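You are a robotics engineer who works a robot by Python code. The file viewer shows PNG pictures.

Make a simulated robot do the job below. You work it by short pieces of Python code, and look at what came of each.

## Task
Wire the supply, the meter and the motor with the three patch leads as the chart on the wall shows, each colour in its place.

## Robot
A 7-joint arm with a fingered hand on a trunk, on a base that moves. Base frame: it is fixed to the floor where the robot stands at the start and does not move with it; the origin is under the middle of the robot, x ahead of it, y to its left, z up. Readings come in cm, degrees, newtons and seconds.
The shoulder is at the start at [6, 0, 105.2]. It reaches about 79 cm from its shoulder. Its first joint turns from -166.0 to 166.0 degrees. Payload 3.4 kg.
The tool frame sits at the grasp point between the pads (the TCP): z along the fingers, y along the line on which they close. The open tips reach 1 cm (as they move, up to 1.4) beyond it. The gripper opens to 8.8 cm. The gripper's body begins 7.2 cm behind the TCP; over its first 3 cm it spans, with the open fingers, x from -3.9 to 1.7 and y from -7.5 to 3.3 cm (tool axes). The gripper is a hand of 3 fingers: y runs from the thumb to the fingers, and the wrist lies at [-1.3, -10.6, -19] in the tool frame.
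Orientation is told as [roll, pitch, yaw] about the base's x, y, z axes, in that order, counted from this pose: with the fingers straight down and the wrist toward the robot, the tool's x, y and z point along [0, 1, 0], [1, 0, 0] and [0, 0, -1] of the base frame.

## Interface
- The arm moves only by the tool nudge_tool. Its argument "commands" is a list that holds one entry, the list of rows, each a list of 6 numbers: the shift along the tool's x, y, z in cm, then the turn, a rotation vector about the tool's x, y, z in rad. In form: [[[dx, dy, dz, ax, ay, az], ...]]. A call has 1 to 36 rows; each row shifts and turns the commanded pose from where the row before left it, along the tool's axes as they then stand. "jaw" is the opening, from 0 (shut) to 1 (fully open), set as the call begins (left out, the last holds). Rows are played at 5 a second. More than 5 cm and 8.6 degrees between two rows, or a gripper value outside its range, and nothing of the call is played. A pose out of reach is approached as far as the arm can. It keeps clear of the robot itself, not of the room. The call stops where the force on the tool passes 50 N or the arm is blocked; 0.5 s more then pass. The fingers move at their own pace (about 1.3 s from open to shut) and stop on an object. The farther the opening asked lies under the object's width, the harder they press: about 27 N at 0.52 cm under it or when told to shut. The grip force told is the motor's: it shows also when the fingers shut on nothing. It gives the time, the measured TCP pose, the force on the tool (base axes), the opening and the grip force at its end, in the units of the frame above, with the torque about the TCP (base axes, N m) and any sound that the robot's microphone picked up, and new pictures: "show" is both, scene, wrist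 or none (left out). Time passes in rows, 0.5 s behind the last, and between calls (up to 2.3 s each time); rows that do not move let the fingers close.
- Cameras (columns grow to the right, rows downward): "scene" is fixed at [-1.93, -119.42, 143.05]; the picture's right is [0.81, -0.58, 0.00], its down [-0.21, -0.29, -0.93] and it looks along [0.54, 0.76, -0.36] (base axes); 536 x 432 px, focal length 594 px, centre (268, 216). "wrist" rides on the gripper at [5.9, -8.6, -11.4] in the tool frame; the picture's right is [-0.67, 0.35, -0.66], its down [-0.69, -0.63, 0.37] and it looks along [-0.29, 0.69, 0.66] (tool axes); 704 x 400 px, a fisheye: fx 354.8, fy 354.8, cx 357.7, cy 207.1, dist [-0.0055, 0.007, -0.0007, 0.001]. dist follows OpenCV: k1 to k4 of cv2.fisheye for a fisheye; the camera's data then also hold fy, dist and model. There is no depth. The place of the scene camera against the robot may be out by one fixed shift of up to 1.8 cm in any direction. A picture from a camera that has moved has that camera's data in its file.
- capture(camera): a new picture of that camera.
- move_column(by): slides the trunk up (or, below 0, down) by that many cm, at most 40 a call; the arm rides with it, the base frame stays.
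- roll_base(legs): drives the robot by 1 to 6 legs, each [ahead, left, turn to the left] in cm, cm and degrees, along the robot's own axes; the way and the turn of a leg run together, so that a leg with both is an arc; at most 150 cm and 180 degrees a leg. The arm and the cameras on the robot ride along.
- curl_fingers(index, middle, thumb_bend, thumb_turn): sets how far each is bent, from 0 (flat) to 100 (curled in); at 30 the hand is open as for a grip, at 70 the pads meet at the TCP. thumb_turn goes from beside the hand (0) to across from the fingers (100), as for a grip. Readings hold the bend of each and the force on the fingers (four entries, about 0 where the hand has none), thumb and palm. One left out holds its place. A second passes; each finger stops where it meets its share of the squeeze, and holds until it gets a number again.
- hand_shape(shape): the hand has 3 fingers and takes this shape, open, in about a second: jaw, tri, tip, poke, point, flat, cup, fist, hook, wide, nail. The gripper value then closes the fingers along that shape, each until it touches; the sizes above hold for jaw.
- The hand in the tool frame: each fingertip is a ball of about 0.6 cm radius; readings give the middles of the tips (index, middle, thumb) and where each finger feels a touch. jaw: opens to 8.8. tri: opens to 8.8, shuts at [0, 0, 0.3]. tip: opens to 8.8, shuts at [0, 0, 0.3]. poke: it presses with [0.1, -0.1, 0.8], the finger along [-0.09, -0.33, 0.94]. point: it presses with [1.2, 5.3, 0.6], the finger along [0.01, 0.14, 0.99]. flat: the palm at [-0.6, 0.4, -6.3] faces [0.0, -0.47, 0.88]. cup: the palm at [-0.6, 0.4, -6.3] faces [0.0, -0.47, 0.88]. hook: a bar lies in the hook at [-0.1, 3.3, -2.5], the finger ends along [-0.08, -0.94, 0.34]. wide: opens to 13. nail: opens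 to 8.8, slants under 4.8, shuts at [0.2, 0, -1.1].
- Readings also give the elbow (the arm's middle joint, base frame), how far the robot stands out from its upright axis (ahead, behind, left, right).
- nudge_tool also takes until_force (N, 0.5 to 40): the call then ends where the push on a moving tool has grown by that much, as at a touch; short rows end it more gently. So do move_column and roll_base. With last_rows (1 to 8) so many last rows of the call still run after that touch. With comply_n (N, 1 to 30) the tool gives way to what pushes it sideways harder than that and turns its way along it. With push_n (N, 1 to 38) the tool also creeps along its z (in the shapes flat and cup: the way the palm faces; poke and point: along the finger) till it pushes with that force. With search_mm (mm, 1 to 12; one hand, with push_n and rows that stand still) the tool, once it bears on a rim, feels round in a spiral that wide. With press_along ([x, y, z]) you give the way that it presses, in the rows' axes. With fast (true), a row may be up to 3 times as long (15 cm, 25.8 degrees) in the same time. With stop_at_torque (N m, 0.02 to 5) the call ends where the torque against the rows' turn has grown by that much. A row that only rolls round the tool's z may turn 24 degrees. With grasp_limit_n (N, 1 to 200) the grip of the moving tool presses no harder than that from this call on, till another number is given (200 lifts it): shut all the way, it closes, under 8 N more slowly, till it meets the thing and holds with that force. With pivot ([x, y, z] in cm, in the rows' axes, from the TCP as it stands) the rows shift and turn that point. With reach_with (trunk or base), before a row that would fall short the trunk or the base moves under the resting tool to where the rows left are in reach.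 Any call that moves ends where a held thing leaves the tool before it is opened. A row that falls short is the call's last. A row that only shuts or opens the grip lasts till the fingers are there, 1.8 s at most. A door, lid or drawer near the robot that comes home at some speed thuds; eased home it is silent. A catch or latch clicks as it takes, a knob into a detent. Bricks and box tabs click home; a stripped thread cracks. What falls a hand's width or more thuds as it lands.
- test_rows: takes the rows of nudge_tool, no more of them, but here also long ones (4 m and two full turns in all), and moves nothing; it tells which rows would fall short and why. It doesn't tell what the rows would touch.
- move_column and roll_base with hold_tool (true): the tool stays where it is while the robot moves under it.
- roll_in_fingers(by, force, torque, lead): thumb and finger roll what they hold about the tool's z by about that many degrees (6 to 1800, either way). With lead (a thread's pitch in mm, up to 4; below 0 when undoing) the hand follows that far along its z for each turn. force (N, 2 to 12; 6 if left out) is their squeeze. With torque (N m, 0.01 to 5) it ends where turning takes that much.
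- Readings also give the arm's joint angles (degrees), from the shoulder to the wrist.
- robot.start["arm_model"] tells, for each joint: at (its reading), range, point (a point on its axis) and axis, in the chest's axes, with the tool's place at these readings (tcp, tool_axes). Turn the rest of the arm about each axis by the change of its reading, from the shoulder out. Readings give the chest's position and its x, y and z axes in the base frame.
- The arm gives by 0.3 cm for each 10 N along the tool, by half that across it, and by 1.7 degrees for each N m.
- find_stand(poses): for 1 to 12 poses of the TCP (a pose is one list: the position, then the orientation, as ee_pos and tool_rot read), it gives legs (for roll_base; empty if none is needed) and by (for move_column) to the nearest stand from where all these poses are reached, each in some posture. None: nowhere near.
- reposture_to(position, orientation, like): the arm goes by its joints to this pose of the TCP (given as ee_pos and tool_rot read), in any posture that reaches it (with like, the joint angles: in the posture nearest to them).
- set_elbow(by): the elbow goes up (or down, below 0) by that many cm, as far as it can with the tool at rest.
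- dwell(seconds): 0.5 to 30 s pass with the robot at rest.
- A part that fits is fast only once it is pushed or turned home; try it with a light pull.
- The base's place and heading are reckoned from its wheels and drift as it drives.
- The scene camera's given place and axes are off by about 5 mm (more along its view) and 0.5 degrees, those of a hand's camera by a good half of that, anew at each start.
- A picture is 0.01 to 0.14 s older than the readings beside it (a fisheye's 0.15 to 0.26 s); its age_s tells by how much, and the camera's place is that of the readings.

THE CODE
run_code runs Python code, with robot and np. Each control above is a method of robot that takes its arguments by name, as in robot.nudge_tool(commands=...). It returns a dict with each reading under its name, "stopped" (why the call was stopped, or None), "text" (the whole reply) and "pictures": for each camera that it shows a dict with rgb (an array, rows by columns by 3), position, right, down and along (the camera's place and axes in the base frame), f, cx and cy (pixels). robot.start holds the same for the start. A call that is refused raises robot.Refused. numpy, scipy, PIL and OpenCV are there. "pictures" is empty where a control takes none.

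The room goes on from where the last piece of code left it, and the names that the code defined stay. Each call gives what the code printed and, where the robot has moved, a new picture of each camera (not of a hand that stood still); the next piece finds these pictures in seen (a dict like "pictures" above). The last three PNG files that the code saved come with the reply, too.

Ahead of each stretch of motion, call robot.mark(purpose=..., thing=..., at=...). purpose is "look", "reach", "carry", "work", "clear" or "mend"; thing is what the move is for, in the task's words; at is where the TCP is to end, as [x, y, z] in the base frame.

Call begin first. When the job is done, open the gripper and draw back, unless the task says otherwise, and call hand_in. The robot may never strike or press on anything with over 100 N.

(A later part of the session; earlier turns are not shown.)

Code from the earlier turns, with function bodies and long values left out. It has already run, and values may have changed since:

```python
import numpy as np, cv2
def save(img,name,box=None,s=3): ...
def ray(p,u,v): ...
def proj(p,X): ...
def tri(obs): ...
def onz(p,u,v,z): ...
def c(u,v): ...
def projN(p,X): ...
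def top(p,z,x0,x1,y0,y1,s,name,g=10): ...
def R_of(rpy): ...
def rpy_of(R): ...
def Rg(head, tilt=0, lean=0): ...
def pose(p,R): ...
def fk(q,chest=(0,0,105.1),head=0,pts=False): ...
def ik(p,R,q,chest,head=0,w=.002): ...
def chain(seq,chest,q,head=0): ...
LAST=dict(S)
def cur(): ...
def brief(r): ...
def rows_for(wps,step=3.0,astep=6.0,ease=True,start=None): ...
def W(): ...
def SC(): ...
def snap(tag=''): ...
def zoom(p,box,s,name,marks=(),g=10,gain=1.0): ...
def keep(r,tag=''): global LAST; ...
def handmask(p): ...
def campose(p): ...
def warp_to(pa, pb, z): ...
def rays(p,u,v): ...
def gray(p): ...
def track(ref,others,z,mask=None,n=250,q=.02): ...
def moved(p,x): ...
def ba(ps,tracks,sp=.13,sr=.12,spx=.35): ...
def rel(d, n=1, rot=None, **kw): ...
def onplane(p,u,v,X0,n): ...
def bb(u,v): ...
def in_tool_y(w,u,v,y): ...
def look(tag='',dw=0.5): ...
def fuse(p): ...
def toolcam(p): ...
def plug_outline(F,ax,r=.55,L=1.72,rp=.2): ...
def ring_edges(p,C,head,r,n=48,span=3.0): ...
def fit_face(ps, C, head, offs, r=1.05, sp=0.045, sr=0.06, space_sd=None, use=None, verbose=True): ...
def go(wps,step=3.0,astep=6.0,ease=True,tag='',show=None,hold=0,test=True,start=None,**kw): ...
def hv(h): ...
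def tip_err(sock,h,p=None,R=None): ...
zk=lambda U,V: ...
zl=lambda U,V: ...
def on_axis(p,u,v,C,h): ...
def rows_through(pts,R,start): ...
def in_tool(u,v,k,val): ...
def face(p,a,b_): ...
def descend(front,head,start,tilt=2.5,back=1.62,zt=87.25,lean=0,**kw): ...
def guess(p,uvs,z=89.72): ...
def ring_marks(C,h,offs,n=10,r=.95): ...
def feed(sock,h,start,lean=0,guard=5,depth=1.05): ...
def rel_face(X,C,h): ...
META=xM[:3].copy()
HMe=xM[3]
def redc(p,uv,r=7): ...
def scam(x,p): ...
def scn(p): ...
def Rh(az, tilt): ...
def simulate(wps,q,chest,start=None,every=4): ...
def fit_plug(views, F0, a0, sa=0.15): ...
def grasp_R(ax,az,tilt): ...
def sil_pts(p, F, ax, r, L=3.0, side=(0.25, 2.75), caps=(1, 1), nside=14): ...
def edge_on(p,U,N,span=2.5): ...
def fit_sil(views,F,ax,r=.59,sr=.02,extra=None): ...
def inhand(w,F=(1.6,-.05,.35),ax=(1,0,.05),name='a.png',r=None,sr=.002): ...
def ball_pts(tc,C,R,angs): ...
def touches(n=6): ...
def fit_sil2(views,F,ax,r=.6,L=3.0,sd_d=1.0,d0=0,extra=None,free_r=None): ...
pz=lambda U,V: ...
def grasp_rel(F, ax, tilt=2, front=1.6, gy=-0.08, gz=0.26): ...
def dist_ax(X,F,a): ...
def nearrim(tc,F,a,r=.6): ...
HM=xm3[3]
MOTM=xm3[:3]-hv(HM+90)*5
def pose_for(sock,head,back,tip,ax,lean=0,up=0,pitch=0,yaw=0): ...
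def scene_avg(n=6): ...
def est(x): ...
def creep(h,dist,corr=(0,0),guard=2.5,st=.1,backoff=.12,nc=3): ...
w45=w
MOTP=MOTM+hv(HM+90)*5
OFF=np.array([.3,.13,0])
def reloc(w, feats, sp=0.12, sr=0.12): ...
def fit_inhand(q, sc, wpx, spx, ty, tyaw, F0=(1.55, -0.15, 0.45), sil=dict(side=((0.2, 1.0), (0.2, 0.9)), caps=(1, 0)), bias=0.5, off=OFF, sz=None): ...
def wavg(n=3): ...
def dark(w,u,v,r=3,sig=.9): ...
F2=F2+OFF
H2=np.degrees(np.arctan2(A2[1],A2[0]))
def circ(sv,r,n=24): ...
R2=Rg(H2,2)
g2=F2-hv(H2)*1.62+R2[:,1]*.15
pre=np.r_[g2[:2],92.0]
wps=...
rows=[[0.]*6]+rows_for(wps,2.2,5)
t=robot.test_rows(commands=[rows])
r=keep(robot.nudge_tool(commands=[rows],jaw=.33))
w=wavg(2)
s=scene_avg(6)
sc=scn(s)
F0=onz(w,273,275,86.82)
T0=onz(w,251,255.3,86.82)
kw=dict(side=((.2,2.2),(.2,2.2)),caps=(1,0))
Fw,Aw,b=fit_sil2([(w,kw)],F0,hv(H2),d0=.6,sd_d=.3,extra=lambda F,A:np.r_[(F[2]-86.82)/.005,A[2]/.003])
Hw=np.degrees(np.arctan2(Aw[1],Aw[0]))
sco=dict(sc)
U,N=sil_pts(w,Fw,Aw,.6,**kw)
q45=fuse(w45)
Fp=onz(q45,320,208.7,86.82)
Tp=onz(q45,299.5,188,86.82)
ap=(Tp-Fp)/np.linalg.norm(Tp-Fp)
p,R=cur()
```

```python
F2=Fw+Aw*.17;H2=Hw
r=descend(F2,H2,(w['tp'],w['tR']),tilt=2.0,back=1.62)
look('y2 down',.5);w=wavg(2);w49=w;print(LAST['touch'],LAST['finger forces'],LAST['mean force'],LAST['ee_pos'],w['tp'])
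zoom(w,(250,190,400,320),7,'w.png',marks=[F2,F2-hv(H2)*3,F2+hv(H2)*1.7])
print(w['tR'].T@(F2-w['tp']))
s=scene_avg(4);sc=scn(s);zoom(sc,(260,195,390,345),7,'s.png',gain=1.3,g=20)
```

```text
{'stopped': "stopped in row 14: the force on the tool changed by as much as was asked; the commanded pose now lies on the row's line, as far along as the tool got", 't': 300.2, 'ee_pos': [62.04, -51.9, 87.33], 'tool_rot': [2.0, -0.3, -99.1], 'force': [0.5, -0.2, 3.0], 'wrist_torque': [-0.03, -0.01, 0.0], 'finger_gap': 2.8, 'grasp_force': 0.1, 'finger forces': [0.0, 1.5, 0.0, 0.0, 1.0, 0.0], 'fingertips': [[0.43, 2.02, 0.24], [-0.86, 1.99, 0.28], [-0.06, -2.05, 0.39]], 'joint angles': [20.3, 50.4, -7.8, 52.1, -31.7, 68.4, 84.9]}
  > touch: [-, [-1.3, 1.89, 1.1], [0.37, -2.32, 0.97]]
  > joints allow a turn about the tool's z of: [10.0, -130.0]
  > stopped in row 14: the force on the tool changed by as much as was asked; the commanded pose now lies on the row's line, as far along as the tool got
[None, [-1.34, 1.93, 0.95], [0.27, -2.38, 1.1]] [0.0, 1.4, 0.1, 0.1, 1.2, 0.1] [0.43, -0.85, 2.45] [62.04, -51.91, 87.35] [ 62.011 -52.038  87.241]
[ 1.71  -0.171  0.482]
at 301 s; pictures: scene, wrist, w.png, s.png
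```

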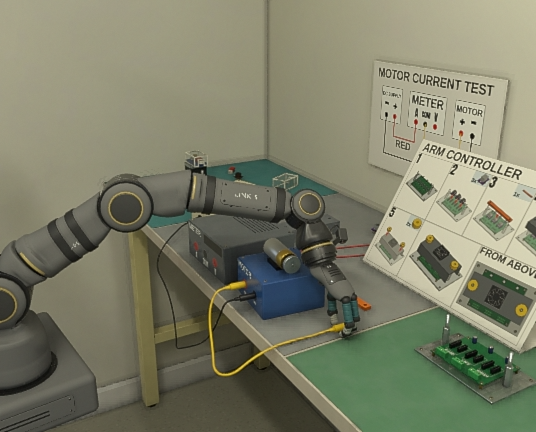

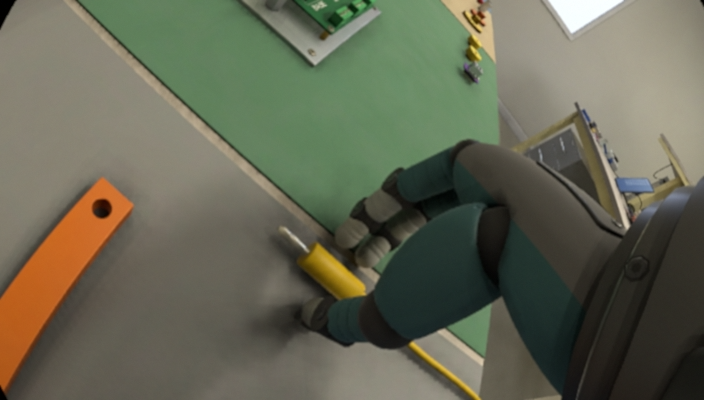

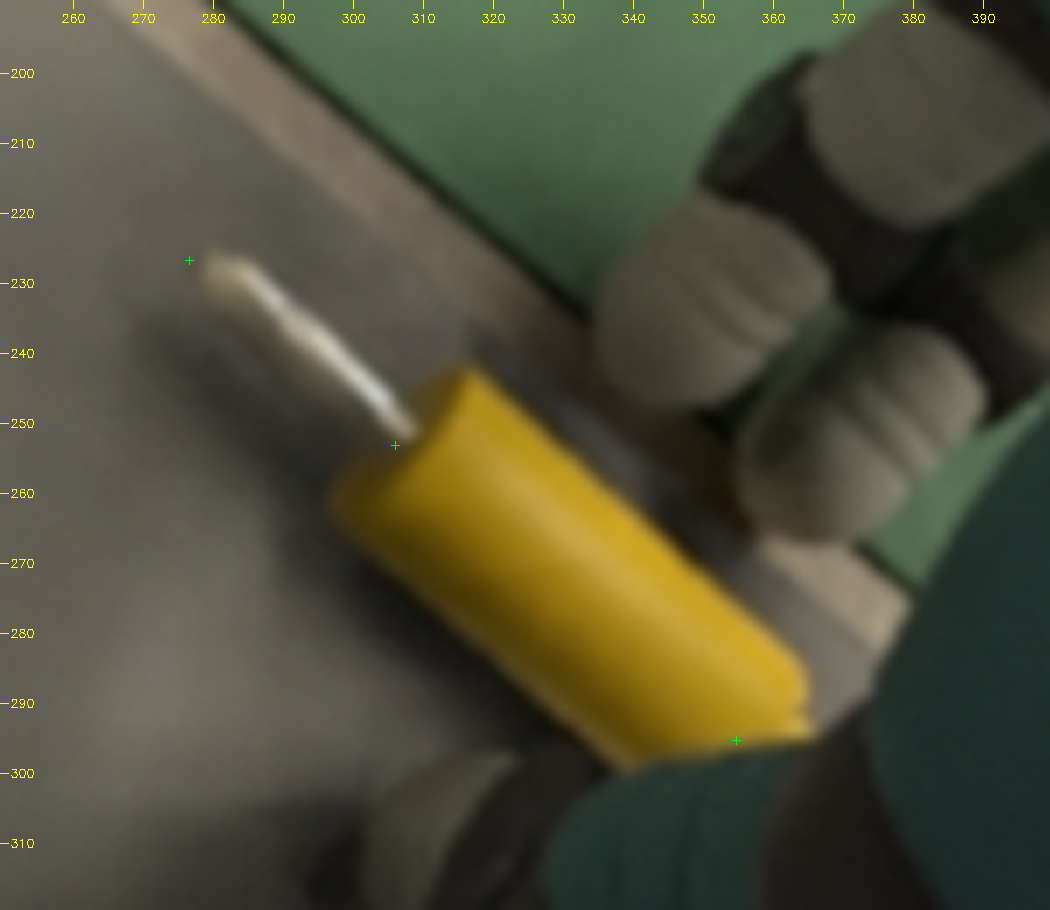

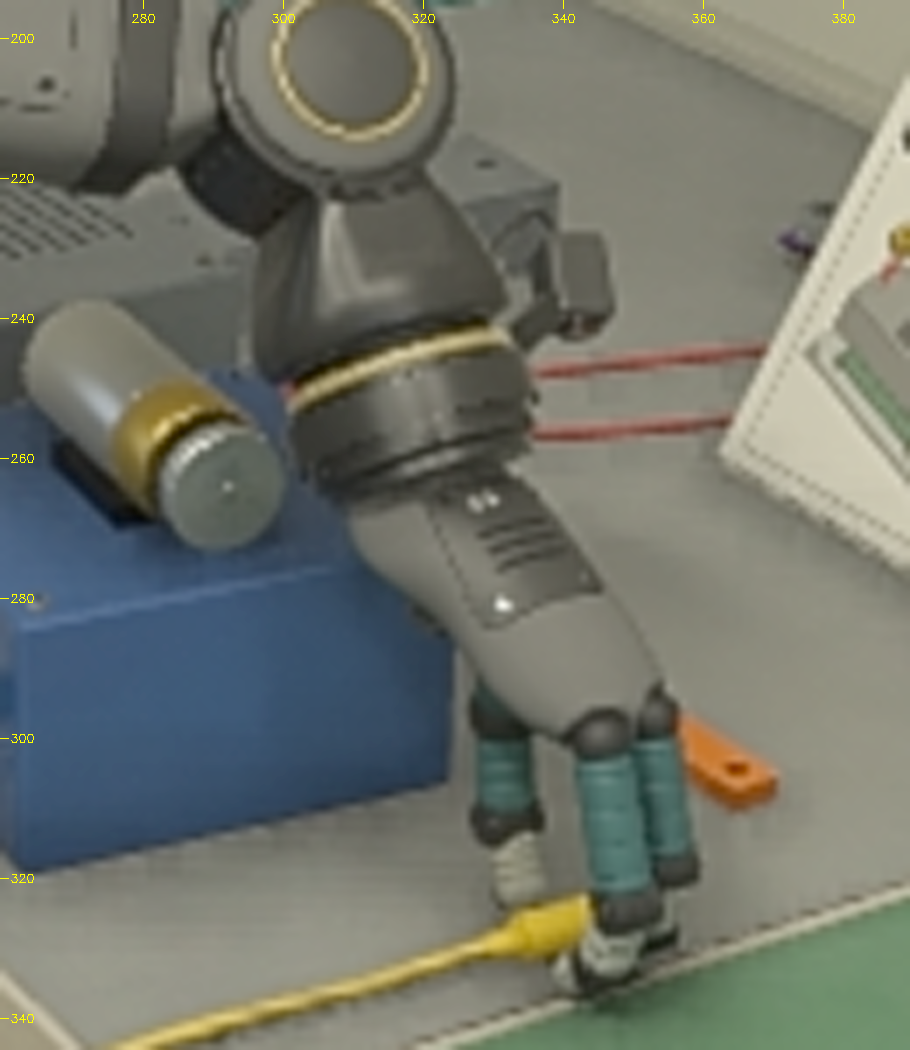

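```python
fr=in_tool(307,252.3,2,.52);print(fr,in_tool(279.5,227,2,.55))
assert fr[0]<1.7
r=keep(robot.nudge_tool(commands=[[[0.]*6]*2],jaw=0,grasp_limit_n=12));brief(r)
ok=r['finger_gap']>0.6 and min(r['finger forces'][:2])>2.5
if ok:
    robot.mark(purpose='carry',thing='yellow lead, second plug to meter COM',at=[52.5,-15.1,90.1])
    r=rel([0,0,3.],5)
look('y2 lifted');w=wavg(2);w50=w;print(LAST['touch'],LAST['finger forces'],LAST['finger_gap'])
zoom(w,(250,190,400,320),7,'w.png')
s=scene_avg(4);sc=scn(s);zoom(sc,(200,215,400,385),5,'s.png',gain=1.2,g=20)
```

```text
[ 1.676 -0.073  0.52 ] [ 3.297 -0.063  0.55 ]
{'stopped': None, 't': 302.3, 'ee_pos': [62.04, -51.86, 87.32], 'tool_rot': [2.0, -0.2, -99.2], 'force': [-0.3, 0.1, 2.3], 'wrist_torque': [-0.02, 0.02, -0.01], 'finger_gap': 0.6, 'grasp_force': 12.2, 'finger forces': [8.2, 5.1, 0.0, 0.0, 12.0, 0.1], 'fingertips': [[0.51, 0.78, 0.36], [-1.04, 0.92, 0.32], [-0.03, -1.12, 0.16]], 'joint angles': [20.2, 50.4, -7.8, 52.2, -31.7, 68.4, 84.9]}
  > mean force: [-0.18, -0.83, 2.83]
  > touch: [[0.5, 0.48, 0.4], [-1.0, 0.6, 0.56], [0.0, -0.77, 0.32]]
  > joints allow a turn about the tool's z of: [10.0, -130.0]
[[0.51, 0.48, 0.33], [-0.98, 0.56, 0.56], [0.0, -0.79, 0.34]] [8.0, 5.6, 0.0, 0.0, 12.2, 0.0] 0.68
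at 303 s; pictures: scene, wrist, w.png, s.png
```

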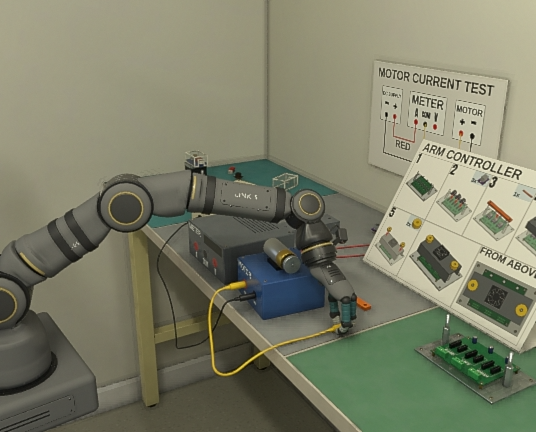

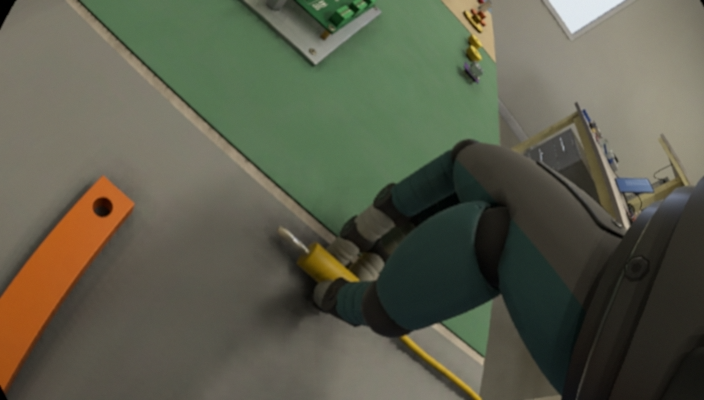

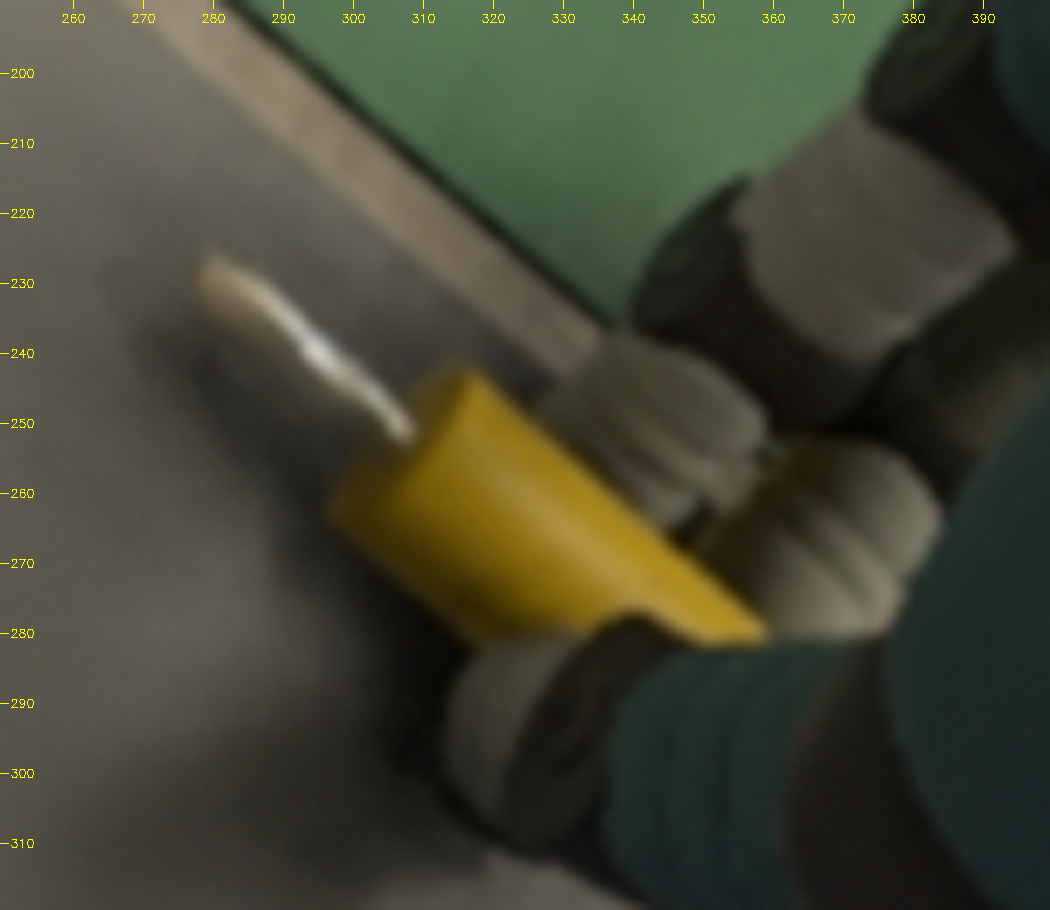

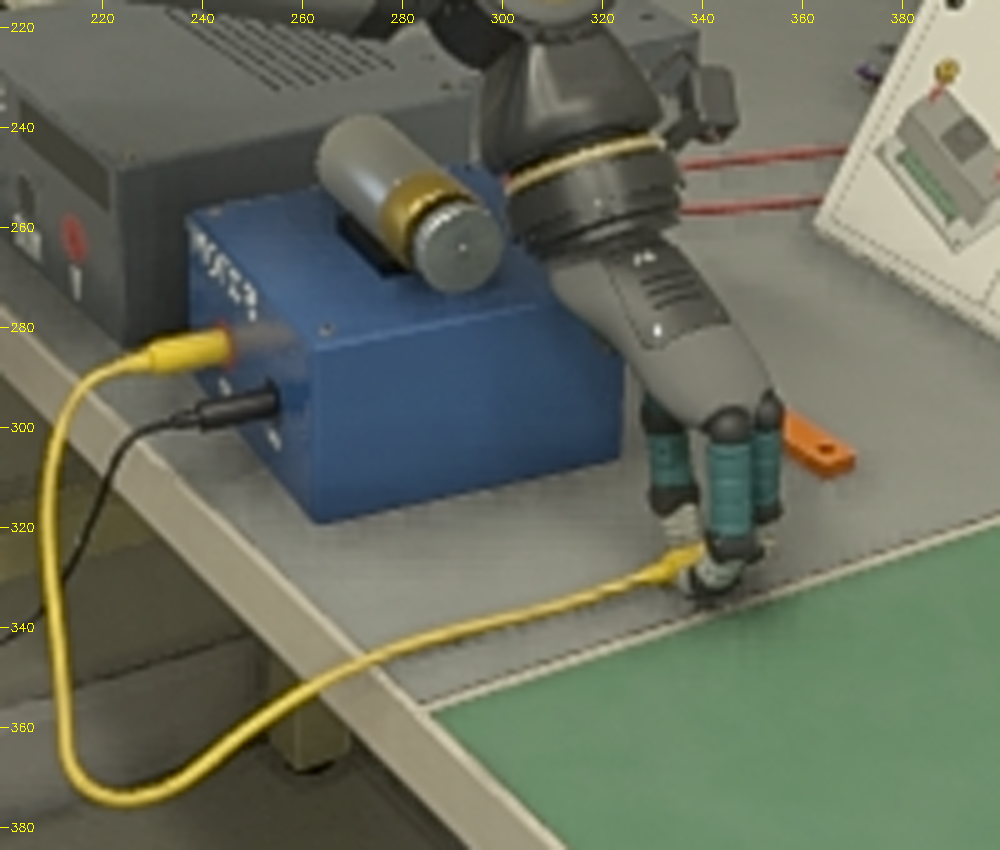

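```python
COM=np.array(META)-5*hv(HMe+90)+OFF;print(COM)
robot.mark(purpose='carry',thing='yellow lead, second plug to meter COM',at=[52.5,-15.1,90.1])
r=rel([0,0,3.],5)
look('y2 lifted');w=wavg(2);w50=w;print(LAST['touch'],LAST['finger forces'],LAST['finger_gap'])
zoom(w,(250,190,400,320),7,'w.png')
s=scene_avg(4);sc=scn(s);zoom(sc,(300,285,380,345),12,'s.png',gain=1.2,g=10)
```

```text
[ 55.732 -15.523  89.609]
{'stopped': None, 't': 304.3, 'ee_pos': [62.22, -52.03, 90.1], 'tool_rot': [2.0, -0.2, -99.2], 'force': [0.2, 0.2, -0.2], 'wrist_torque': [0.02, 0.02, 0.02], 'finger_gap': 0.68, 'grasp_force': 12.2, 'finger forces': [8.0, 3.6, 0.1, 0.1, 11.6, 0.0], 'fingertips': [[0.53, 0.86, 0.3], [-1.04, 0.92, 0.32], [-0.03, -1.12, 0.16]], 'joint angles': [20.6, 49.9, -7.6, 47.5, -30.8, 72.7, 81.9]}
  > touch: [[0.53, 0.56, 0.28], [-1.02, 0.41, 0.33], [0.0, -0.69, 0.31]]
  > joints allow a turn about the tool's z of: [10.0, -130.0]
[[0.46, 0.51, 0.4], [-0.99, 0.43, 0.29], [0.0, -0.66, 0.35]] [7.9, 3.6, 0.1, 0.0, 11.6, 0.1] 0.68
at 305 s; pictures: scene, wrist, w.png, s.png
```

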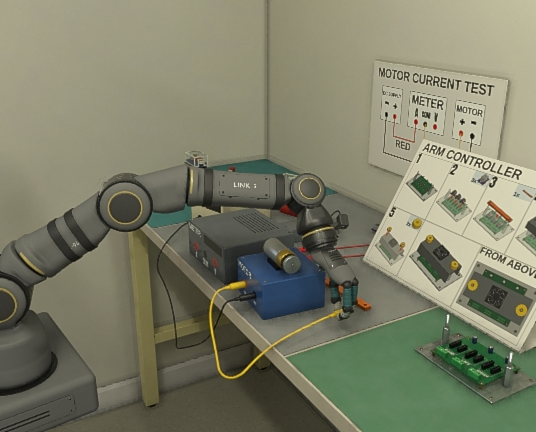

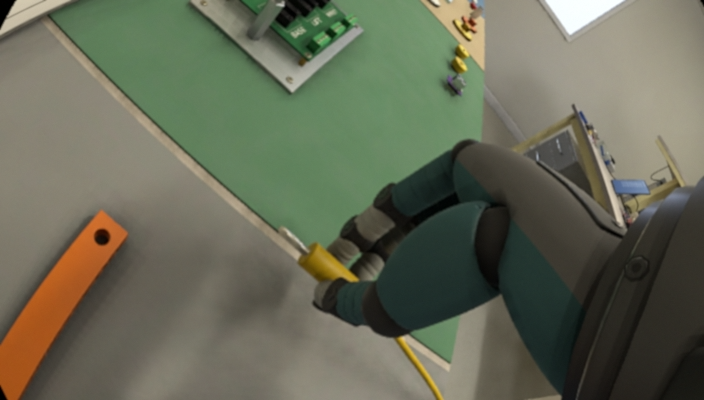

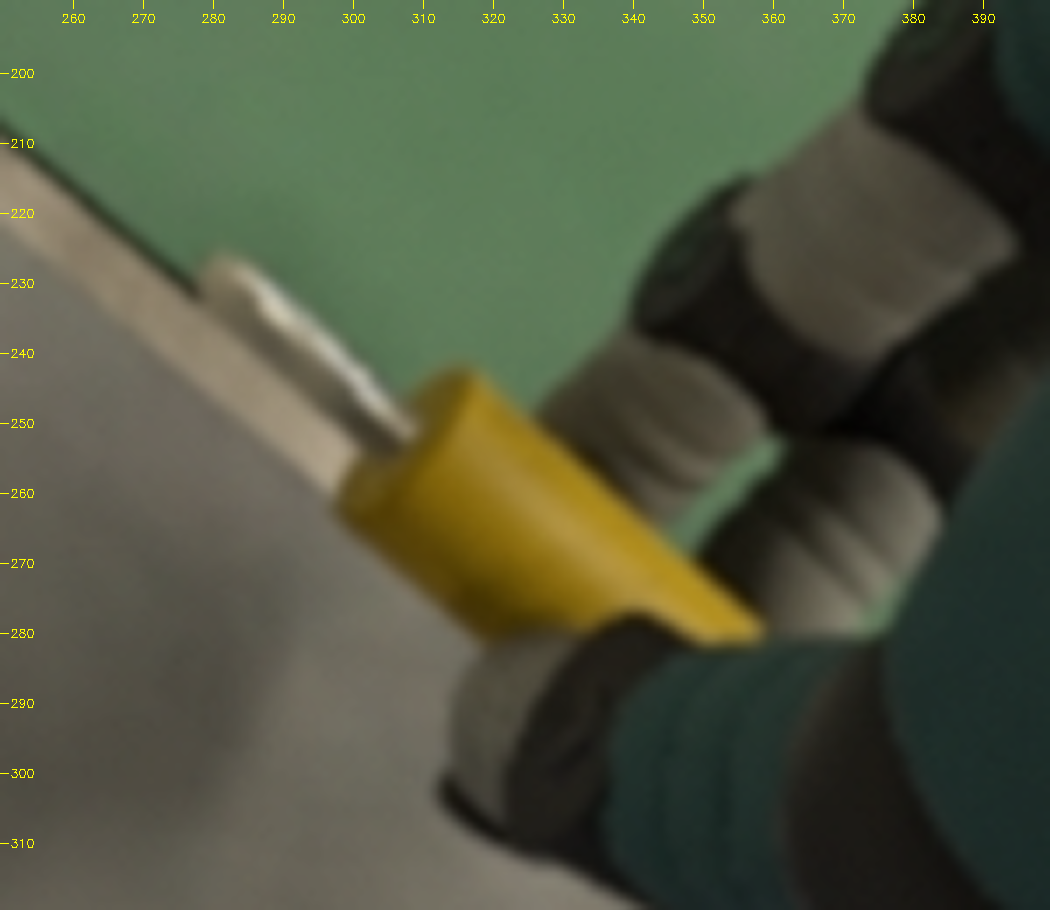

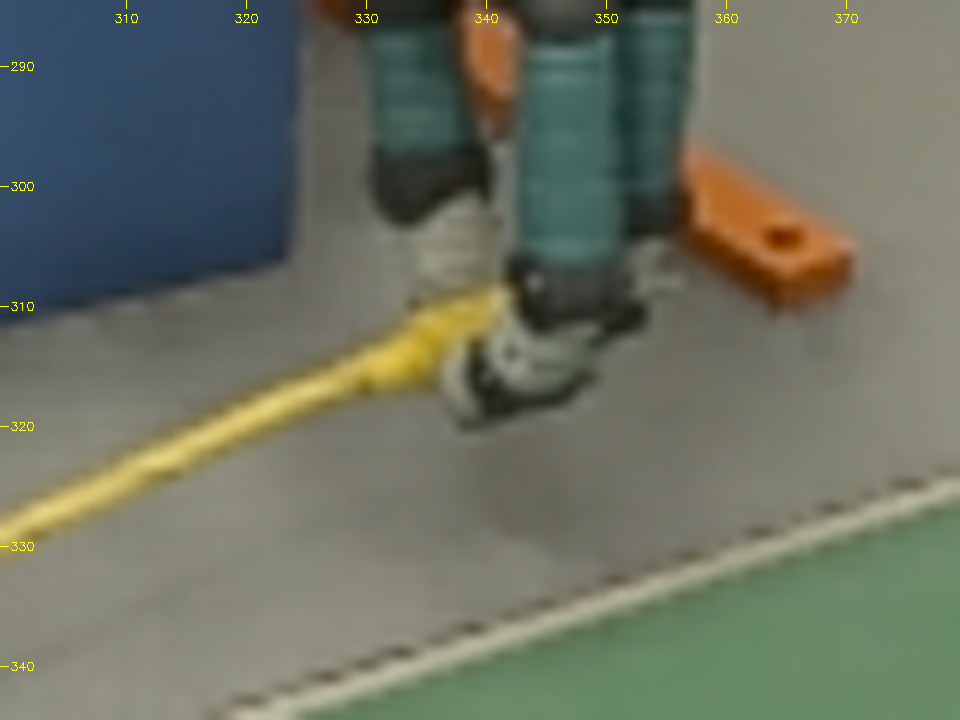

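```python
TIP=in_tool(279.3,227.3,1,-.09);PAX=np.array([1,0,.03]);print(TIP)
pS,RS=pose_for(COM,HMe,6.0,TIP,PAX,pitch=.5,up=.5);print(pS,rpy_of(RS))
wps=[([58.5,-51.5,93.2],Rg(-9,2)),([50.5,-48.5,95.5],Rg(-9,2)),([45.3,-40,96],Rg(-8,2)),([44,-29,95.5],Rg(-7,2)),([44.8,-19,93.2],RS),(pS,RS)]
r=go(wps,step=2.0,astep=4.2)
look('y2 standoff',.8);print(LAST['touch'],LAST['finger forces'],LAST['finger_gap'])
w=wavg(3);w51=w
zoom(w,(60,20,400,330),3.4,'w.png',marks=ring_marks(COM,HMe,[1,0,-1])+[w['tp']+w['tR']@TIP],g=20,gain=1.2)
s=scene_avg(8);sc=scn(s);zoom(sc,(140,200,260,380),6,'s.png',g=20,gain=1.2)
```

```text
[ 3.299 -0.09   0.538]
[ 46.465 -14.555  90.519] [  2.218   0.    -96.52 ]
{'stopped': None, 't': 310.9, 'ee_pos': [46.4, -14.44, 90.78], 'tool_rot': [2.0, 0.6, -96.5], 'force': [0.5, 0.3, 0.3], 'wrist_torque': [0.01, 0.01, -0.01], 'finger_gap': 0.66, 'grasp_force': 12.1, 'finger forces': [7.3, 4.5, 0.0, 0.0, 11.8, 0.0], 'fingertips': [[0.65, 0.86, 0.24], [-0.94, 0.98, 0.31], [-0.03, -1.12, 0.16]], 'joint angles': [-9.8, 8.1, 16.9, 108.9, -33.1, 85.4, 133.7]}
  > touch: [[0.5, 0.34, 0.34], [-0.95, 0.45, 0.32], [0.03, -0.77, 0.35]]
  > joints allow a turn about the tool's z of: [60.0, -310.0]
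[[0.57, 0.37, 0.29], [-0.93, 0.47, 0.3], [0.07, -0.83, 0.31]] [7.3, 4.5, 0.0, 0.0, 11.8, 0.0] 0.66
at 312 s; pictures: scene, wrist, w.png, s.png
```

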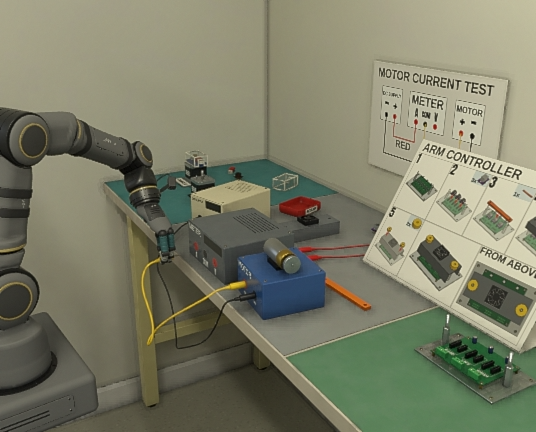

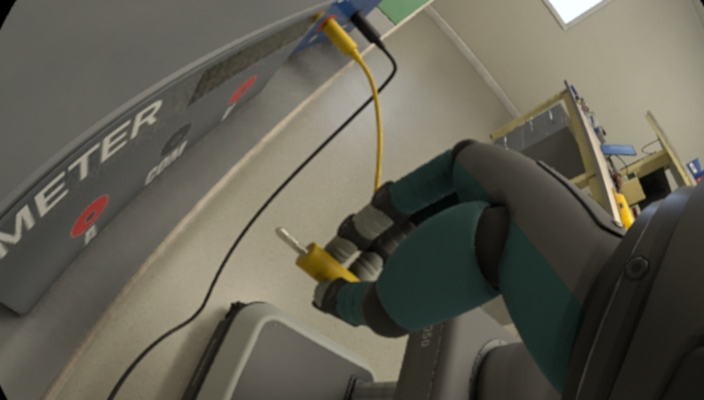

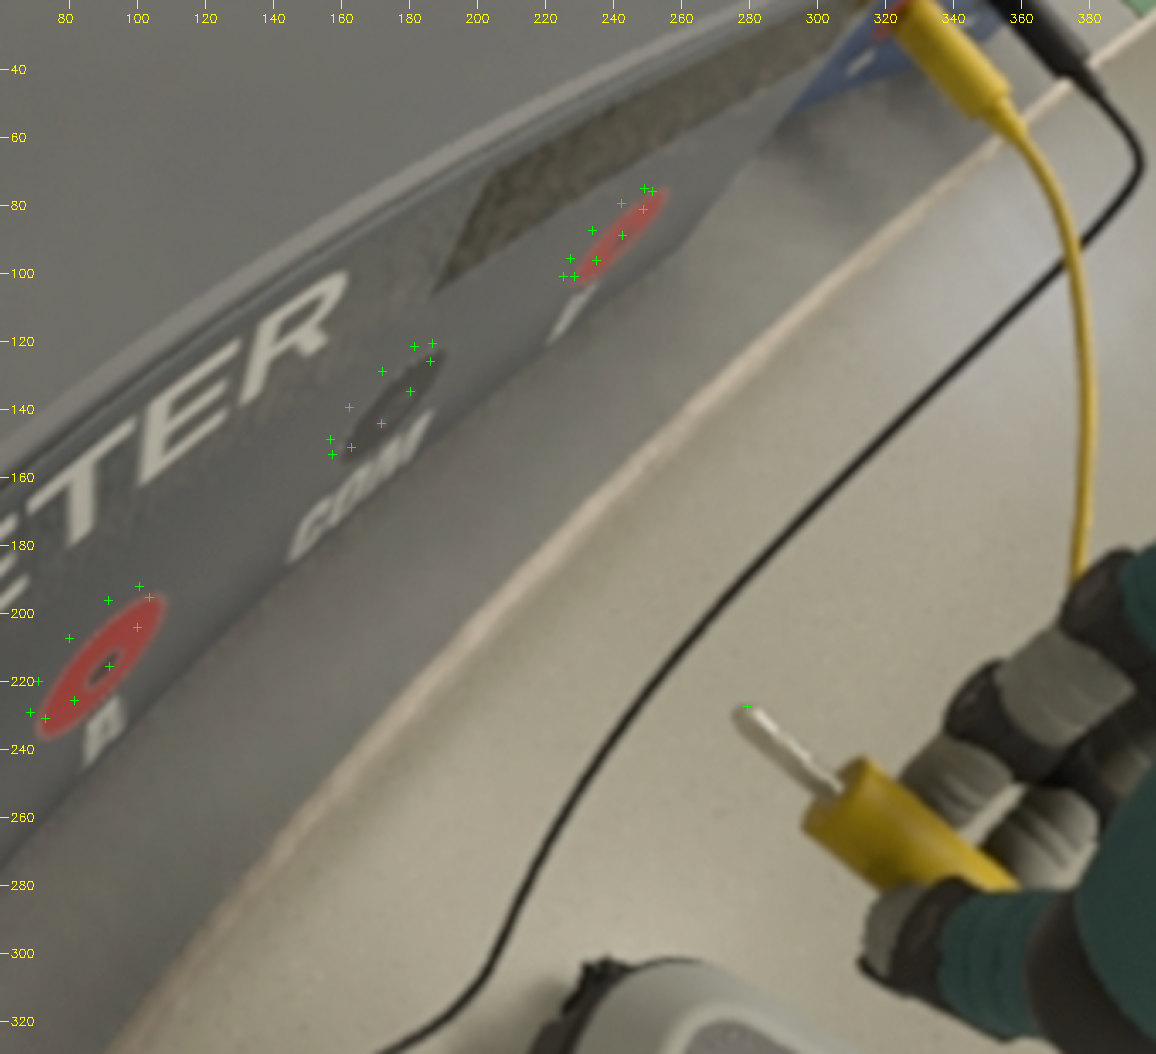

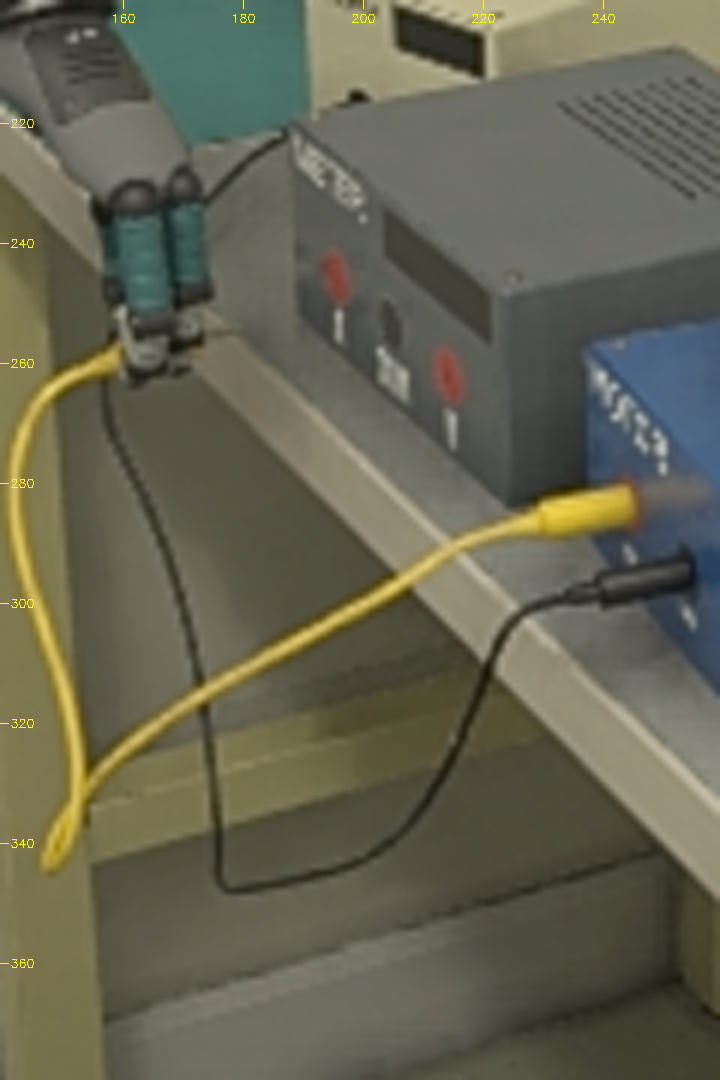

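```python
C0=COM-hv(HMe)*.2
x,(qq,)=fit_face([w],C0,HMe,[1,0,-1],r=.97,sp=.001,sr=.001,space_sd=.005)
x2,_=fit_face([w],C0,HMe,[1,-1],r=.97,sp=.001,sr=.001,space_sd=.005)
print(w['tp'],cur()[0])
zoom(w,(60,60,270,250),5,'a.png',marks=ring_marks(x[:3],x[3],[1,0,-1],n=14,r=x[4])+[x[:3]+hv(x[3]+90)*5*k for k in (-1,0,1)],g=20,gain=1.2)
zoom(w,(265,215,375,305),9,'b.png',marks=[w['tp']+w['tR']@TIP],gain=1.2)
sco=dict(sc);sco['position']=sc['position']+OFF
zoom(sco,(150,235,220,270),16,'s.png',marks=[w['tp']+w['tR']@(TIP-PAX*d) for d in (0,4.7,5.9)]+[x[:3]+hv(x[3]+90)*5*k for k in (-1,0,1)],gain=1.3,g=5)
print([proj(sco,w['tp']+w['tR']@(TIP-PAX*d)) for d in (0,1.7,4.7,5.9)],[proj(sco,x[:3]+hv(x[3]+90)*5*k) for k in (1,0,-1)])
```

```text
C [ 55.489 -15.409  89.819] head -6.40 r 0.975 space 5.000 sd [0.007 0.017 0.031 0.046 0.006 0.005] rms px 0.52
C [ 55.491 -15.42   89.816] head -6.39 r 1.011 space 5.000 sd [0.006 0.015 0.028 0.039 0.006 0.005] rms px 0.34
[ 46.374 -14.468  90.79 ] [ 46.4  -14.45  90.77]
[array([178.128, 255.985]), array([170.506, 257.593]), array([156.821, 260.482]), array([151.261, 261.655])] [array([194.655, 245.03 ]), array([203.671, 253.089]), array([213.277, 261.676])]
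at 312 s; pictures: a.png, b.png, s.png
```

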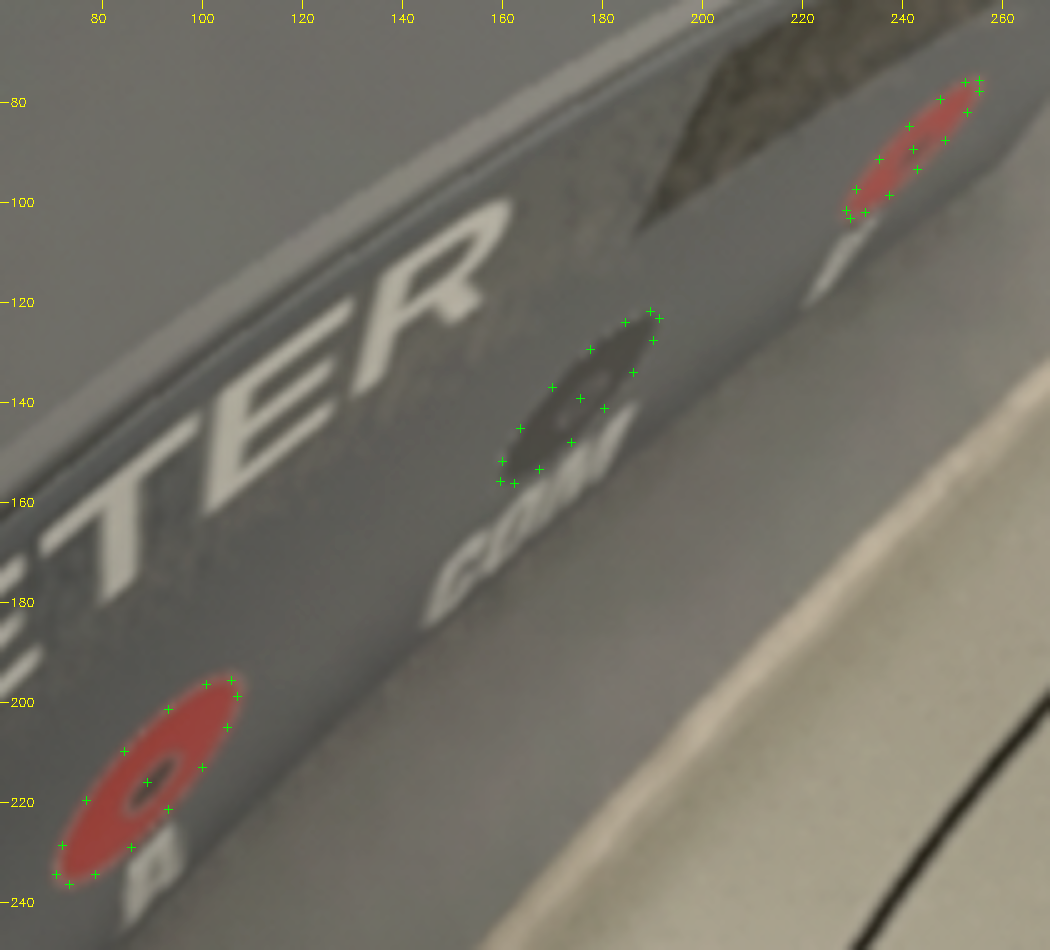

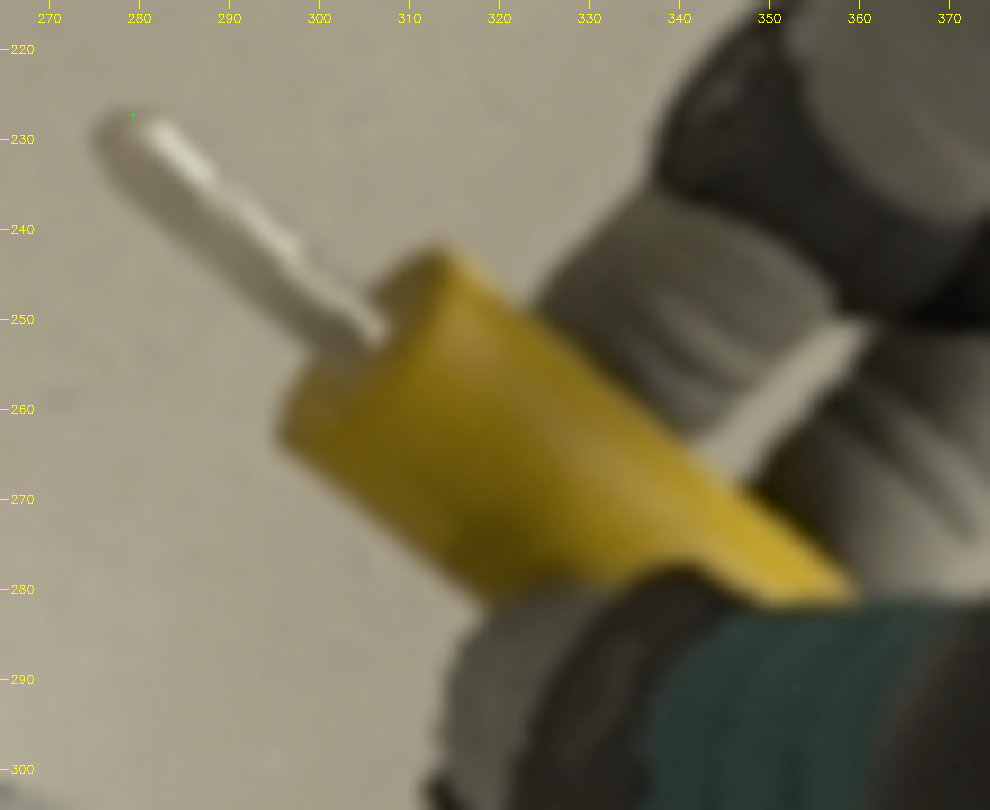

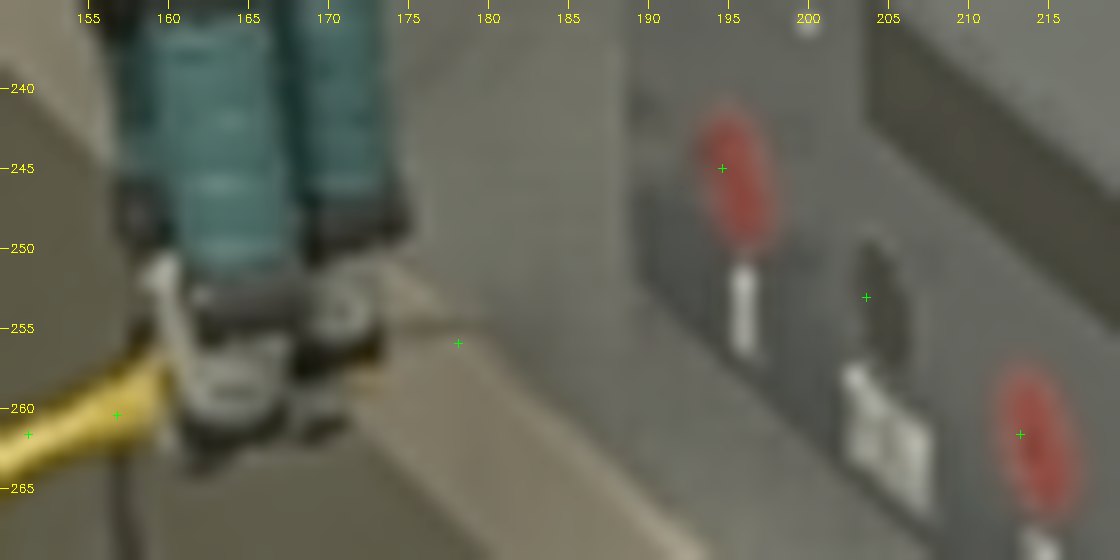

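```python
COM=x[:3].copy();HMe2=x[3]
print(s['rgb'][251:261,171:184].mean(2).round().astype(int))
print(s['rgb'][254:267,148:162,0].astype(int)-s['rgb'][254:267,148:162,2])
F,A=fit_inhand(w,sc,{1.7:(276.8,228.2)},{1.7:(179.3,255.5),-3.0:(157.2,259.6),-4.2:(151.7,261.4)},-.16,-.03,F0=(1.68,-.15,.5))
tc=toolcam(w);U,N=sil_pts(tc,F,A,.6,side=((.2,1.0),(.2,.9)),caps=(1,0))
zoom(tc,(265,215,375,305),9,'b.png',marks=[tuple(u) for u in U]+[F+A*d for d in (0,.5,1,1.7)],gain=1.2)
zoom(w,(280,0,420,80),7,'a.png',gain=1.2)
```

```text
[[ 74  84  89  93  80  83  84  83  83  82  82  83  80]
 [ 88  80  82 104 100  87  83  82  81  78  80  80  77]
 [ 92  92  80  94 102 106  88  83  80  75  75  77  75]
 [ 76 104  76  94  93  90  91  82  82  75  72  73  74]
 [ 86  84  45  71  71  65  68  69  71  66  67  69  69]
 [ 43  29  24  74  83  81  89  96  88  77  66  66  67]
 [ 21  26  37  83  96  92  92  90  93  86  75  63  65]
 [ 57  80  86  96  95  92  91  89  89  94  83  73  66]
 [ 70  77  85  93  93  92  91  89  89  89  91  84  73]
 [ 72  93  93  92  94  92  91  89  89  88  90  95  90]]
[[ 29  22  19  19  19  19  19  19  19  18  16  16  16  14]
 [ 31  23  20  19  19  19  18  19  18  18  18  19  18  16]
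 [ 33  24  20  20  19  19  19  18  20  22  27  31  30  22]
 [ 33  24  21  19  20  19  21  23  30  40  52  57  46  29]
 [ 34  25  20  19  21  23  28  38  55  73  86  83  58  31]
 [ 34  26  22  24  28  37  52  72  93 109 112  94  57  27]
 [ 36  30  32  42  54  69  89 109 122 124 113  83  46  21]
 [ 43  46  59  77  94 106 114 118 117 107  89  62  33  14]
 [ 61  77  96 111 115 109 100  91  79  68  56  40  22  11]
 [ 92 109 116 110  95  76  61  49  40  34  29  23  17  12]
 [118 117 101  77  55  40  31  25  20  17  18  18  16  14]
 [119  95  66  43  29  23  20  18  16  13  15  17  18  17]
 [ 95  63  37  24  20  19  19  18  15  14  15  17  19  18]]
front [ 1.749 -0.211  0.47 ] axis [ 0.999 -0.033  0.039] tip [ 3.447 -0.267  0.536] bias [ 0.423 -0.004 -0.045] 
sd [0.02  0.032 0.043 0.013 0.014 0.129 0.252 0.22 ] 
res [-0.2 -3.  -0.7 -1.4 -0.1  0.5  1.8  0.5 -0.7  0.2 -0.1 -0.  -0.2]
at 312 s; pictures: b.png, a.png
```

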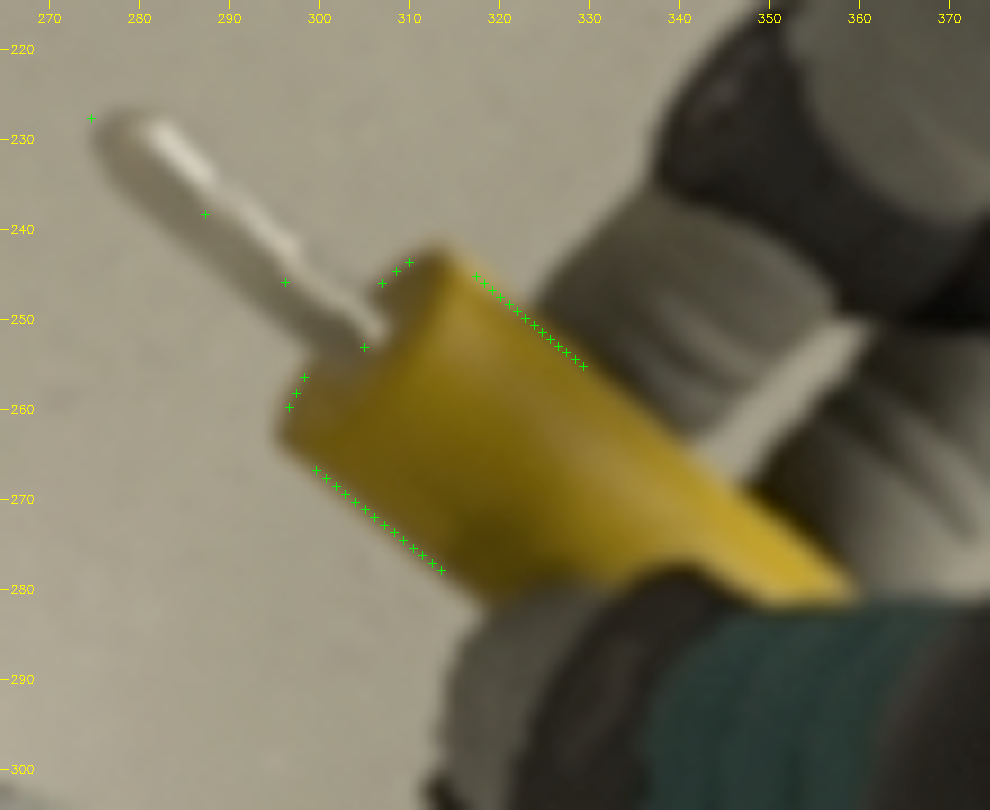

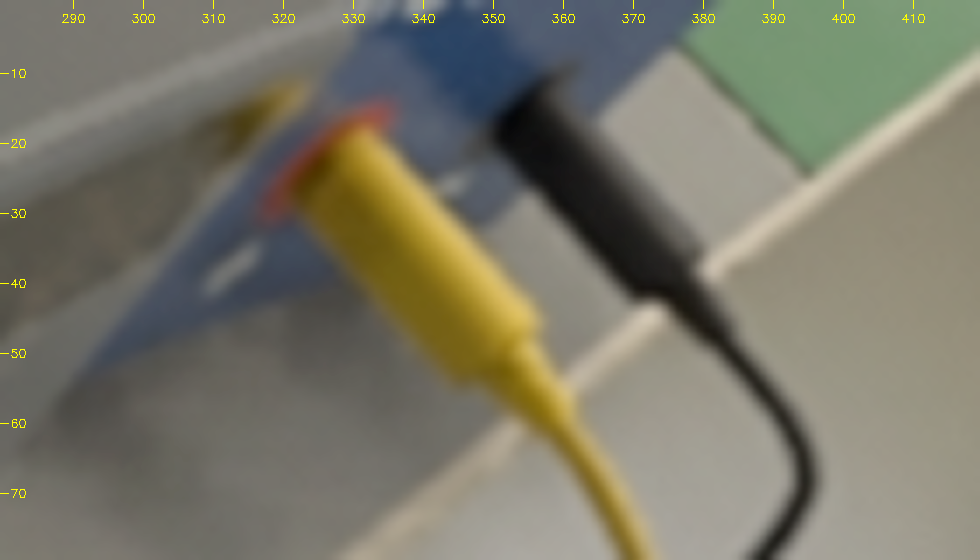

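```python
TIP=np.array([3.41,-.24,.54]);PAX=np.array([.999,-.028,.039])
p1,R1=pose_for(COM,HMe2,.8,TIP,PAX,pitch=.5,up=-.03)
print(p1,rpy_of(R1))
r=go([(p1,R1)],step=1.0,astep=2,until_force=4,start=(w['tp'],w['tR']))
look('y2 near',.8);print(LAST['touch'],LAST['finger forces'],LAST['finger_gap'])
w=wavg();w52=w
print(tip_err(COM,HMe2),tip_err(COM,HMe2,w['tp'],w['tR']))
zoom(w,(40,0,460,400),2.7,'w.png',marks=[COM,w['tp']+w['tR']@TIP,MOTP-hv(HM)*3,MOTM-hv(HM)*3],g=20,gain=1.2)
s=scene_avg(8);sc=scn(s);sco=dict(sc);sco['position']=sc['position']+OFF
zoom(sco,(172,238,222,268),22,'s.png',marks=[proj(sco,X)+[.95,.63] for X in [w['tp']+w['tR']@(TIP-PAX*d) for d in (0,4.7,5.9)]+[COM]],gain=1.3,g=5)
print([proj(sco,w['tp']+w['tR']@(TIP-PAX*d))+[.95,.63] for d in (0,1.7,4.7,5.9)])
```

```text
[ 51.262 -15.08   90.166] [  2.734   0.077 -98.008]
{'stopped': None, 't': 314.2, 'ee_pos': [51.38, -15.09, 90.23], 'tool_rot': [2.7, -0.1, -98.1], 'force': [-0.1, 0.5, -0.4], 'wrist_torque': [0.02, 0.01, 0.03], 'finger_gap': 0.69, 'grasp_force': 11.8, 'finger forces': [7.7, 3.6, 0.0, 0.0, 11.2, 0.0], 'fingertips': [[0.65, 0.86, 0.24], [-0.94, 0.98, 0.31], [0.12, -1.1, 0.2]], 'joint angles': [-9.4, 17.9, 14.9, 97.8, -36.5, 86.5, 133.0]}
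  > touch: [[0.58, 0.39, 0.35], [-0.88, 0.46, 0.28], [0.1, -0.79, 0.28]]
  > joints allow a turn about the tool's z of: [60.0, -90.0]
[[0.54, 0.4, 0.36], [-0.94, 0.51, 0.27], [0.08, -0.79, 0.26]] [7.5, 3.8, 0.0, 0.0, 11.4, 0.0] 0.69
[-0.681 -0.003  0.047] [-0.71   0.008  0.014]
[array([201.572, 254.278]), array([194.25, 255.87]), array([181.109, 258.727]), array([175.772, 259.887])]
at 315 s; pictures: scene, wrist, w.png, s.png
```

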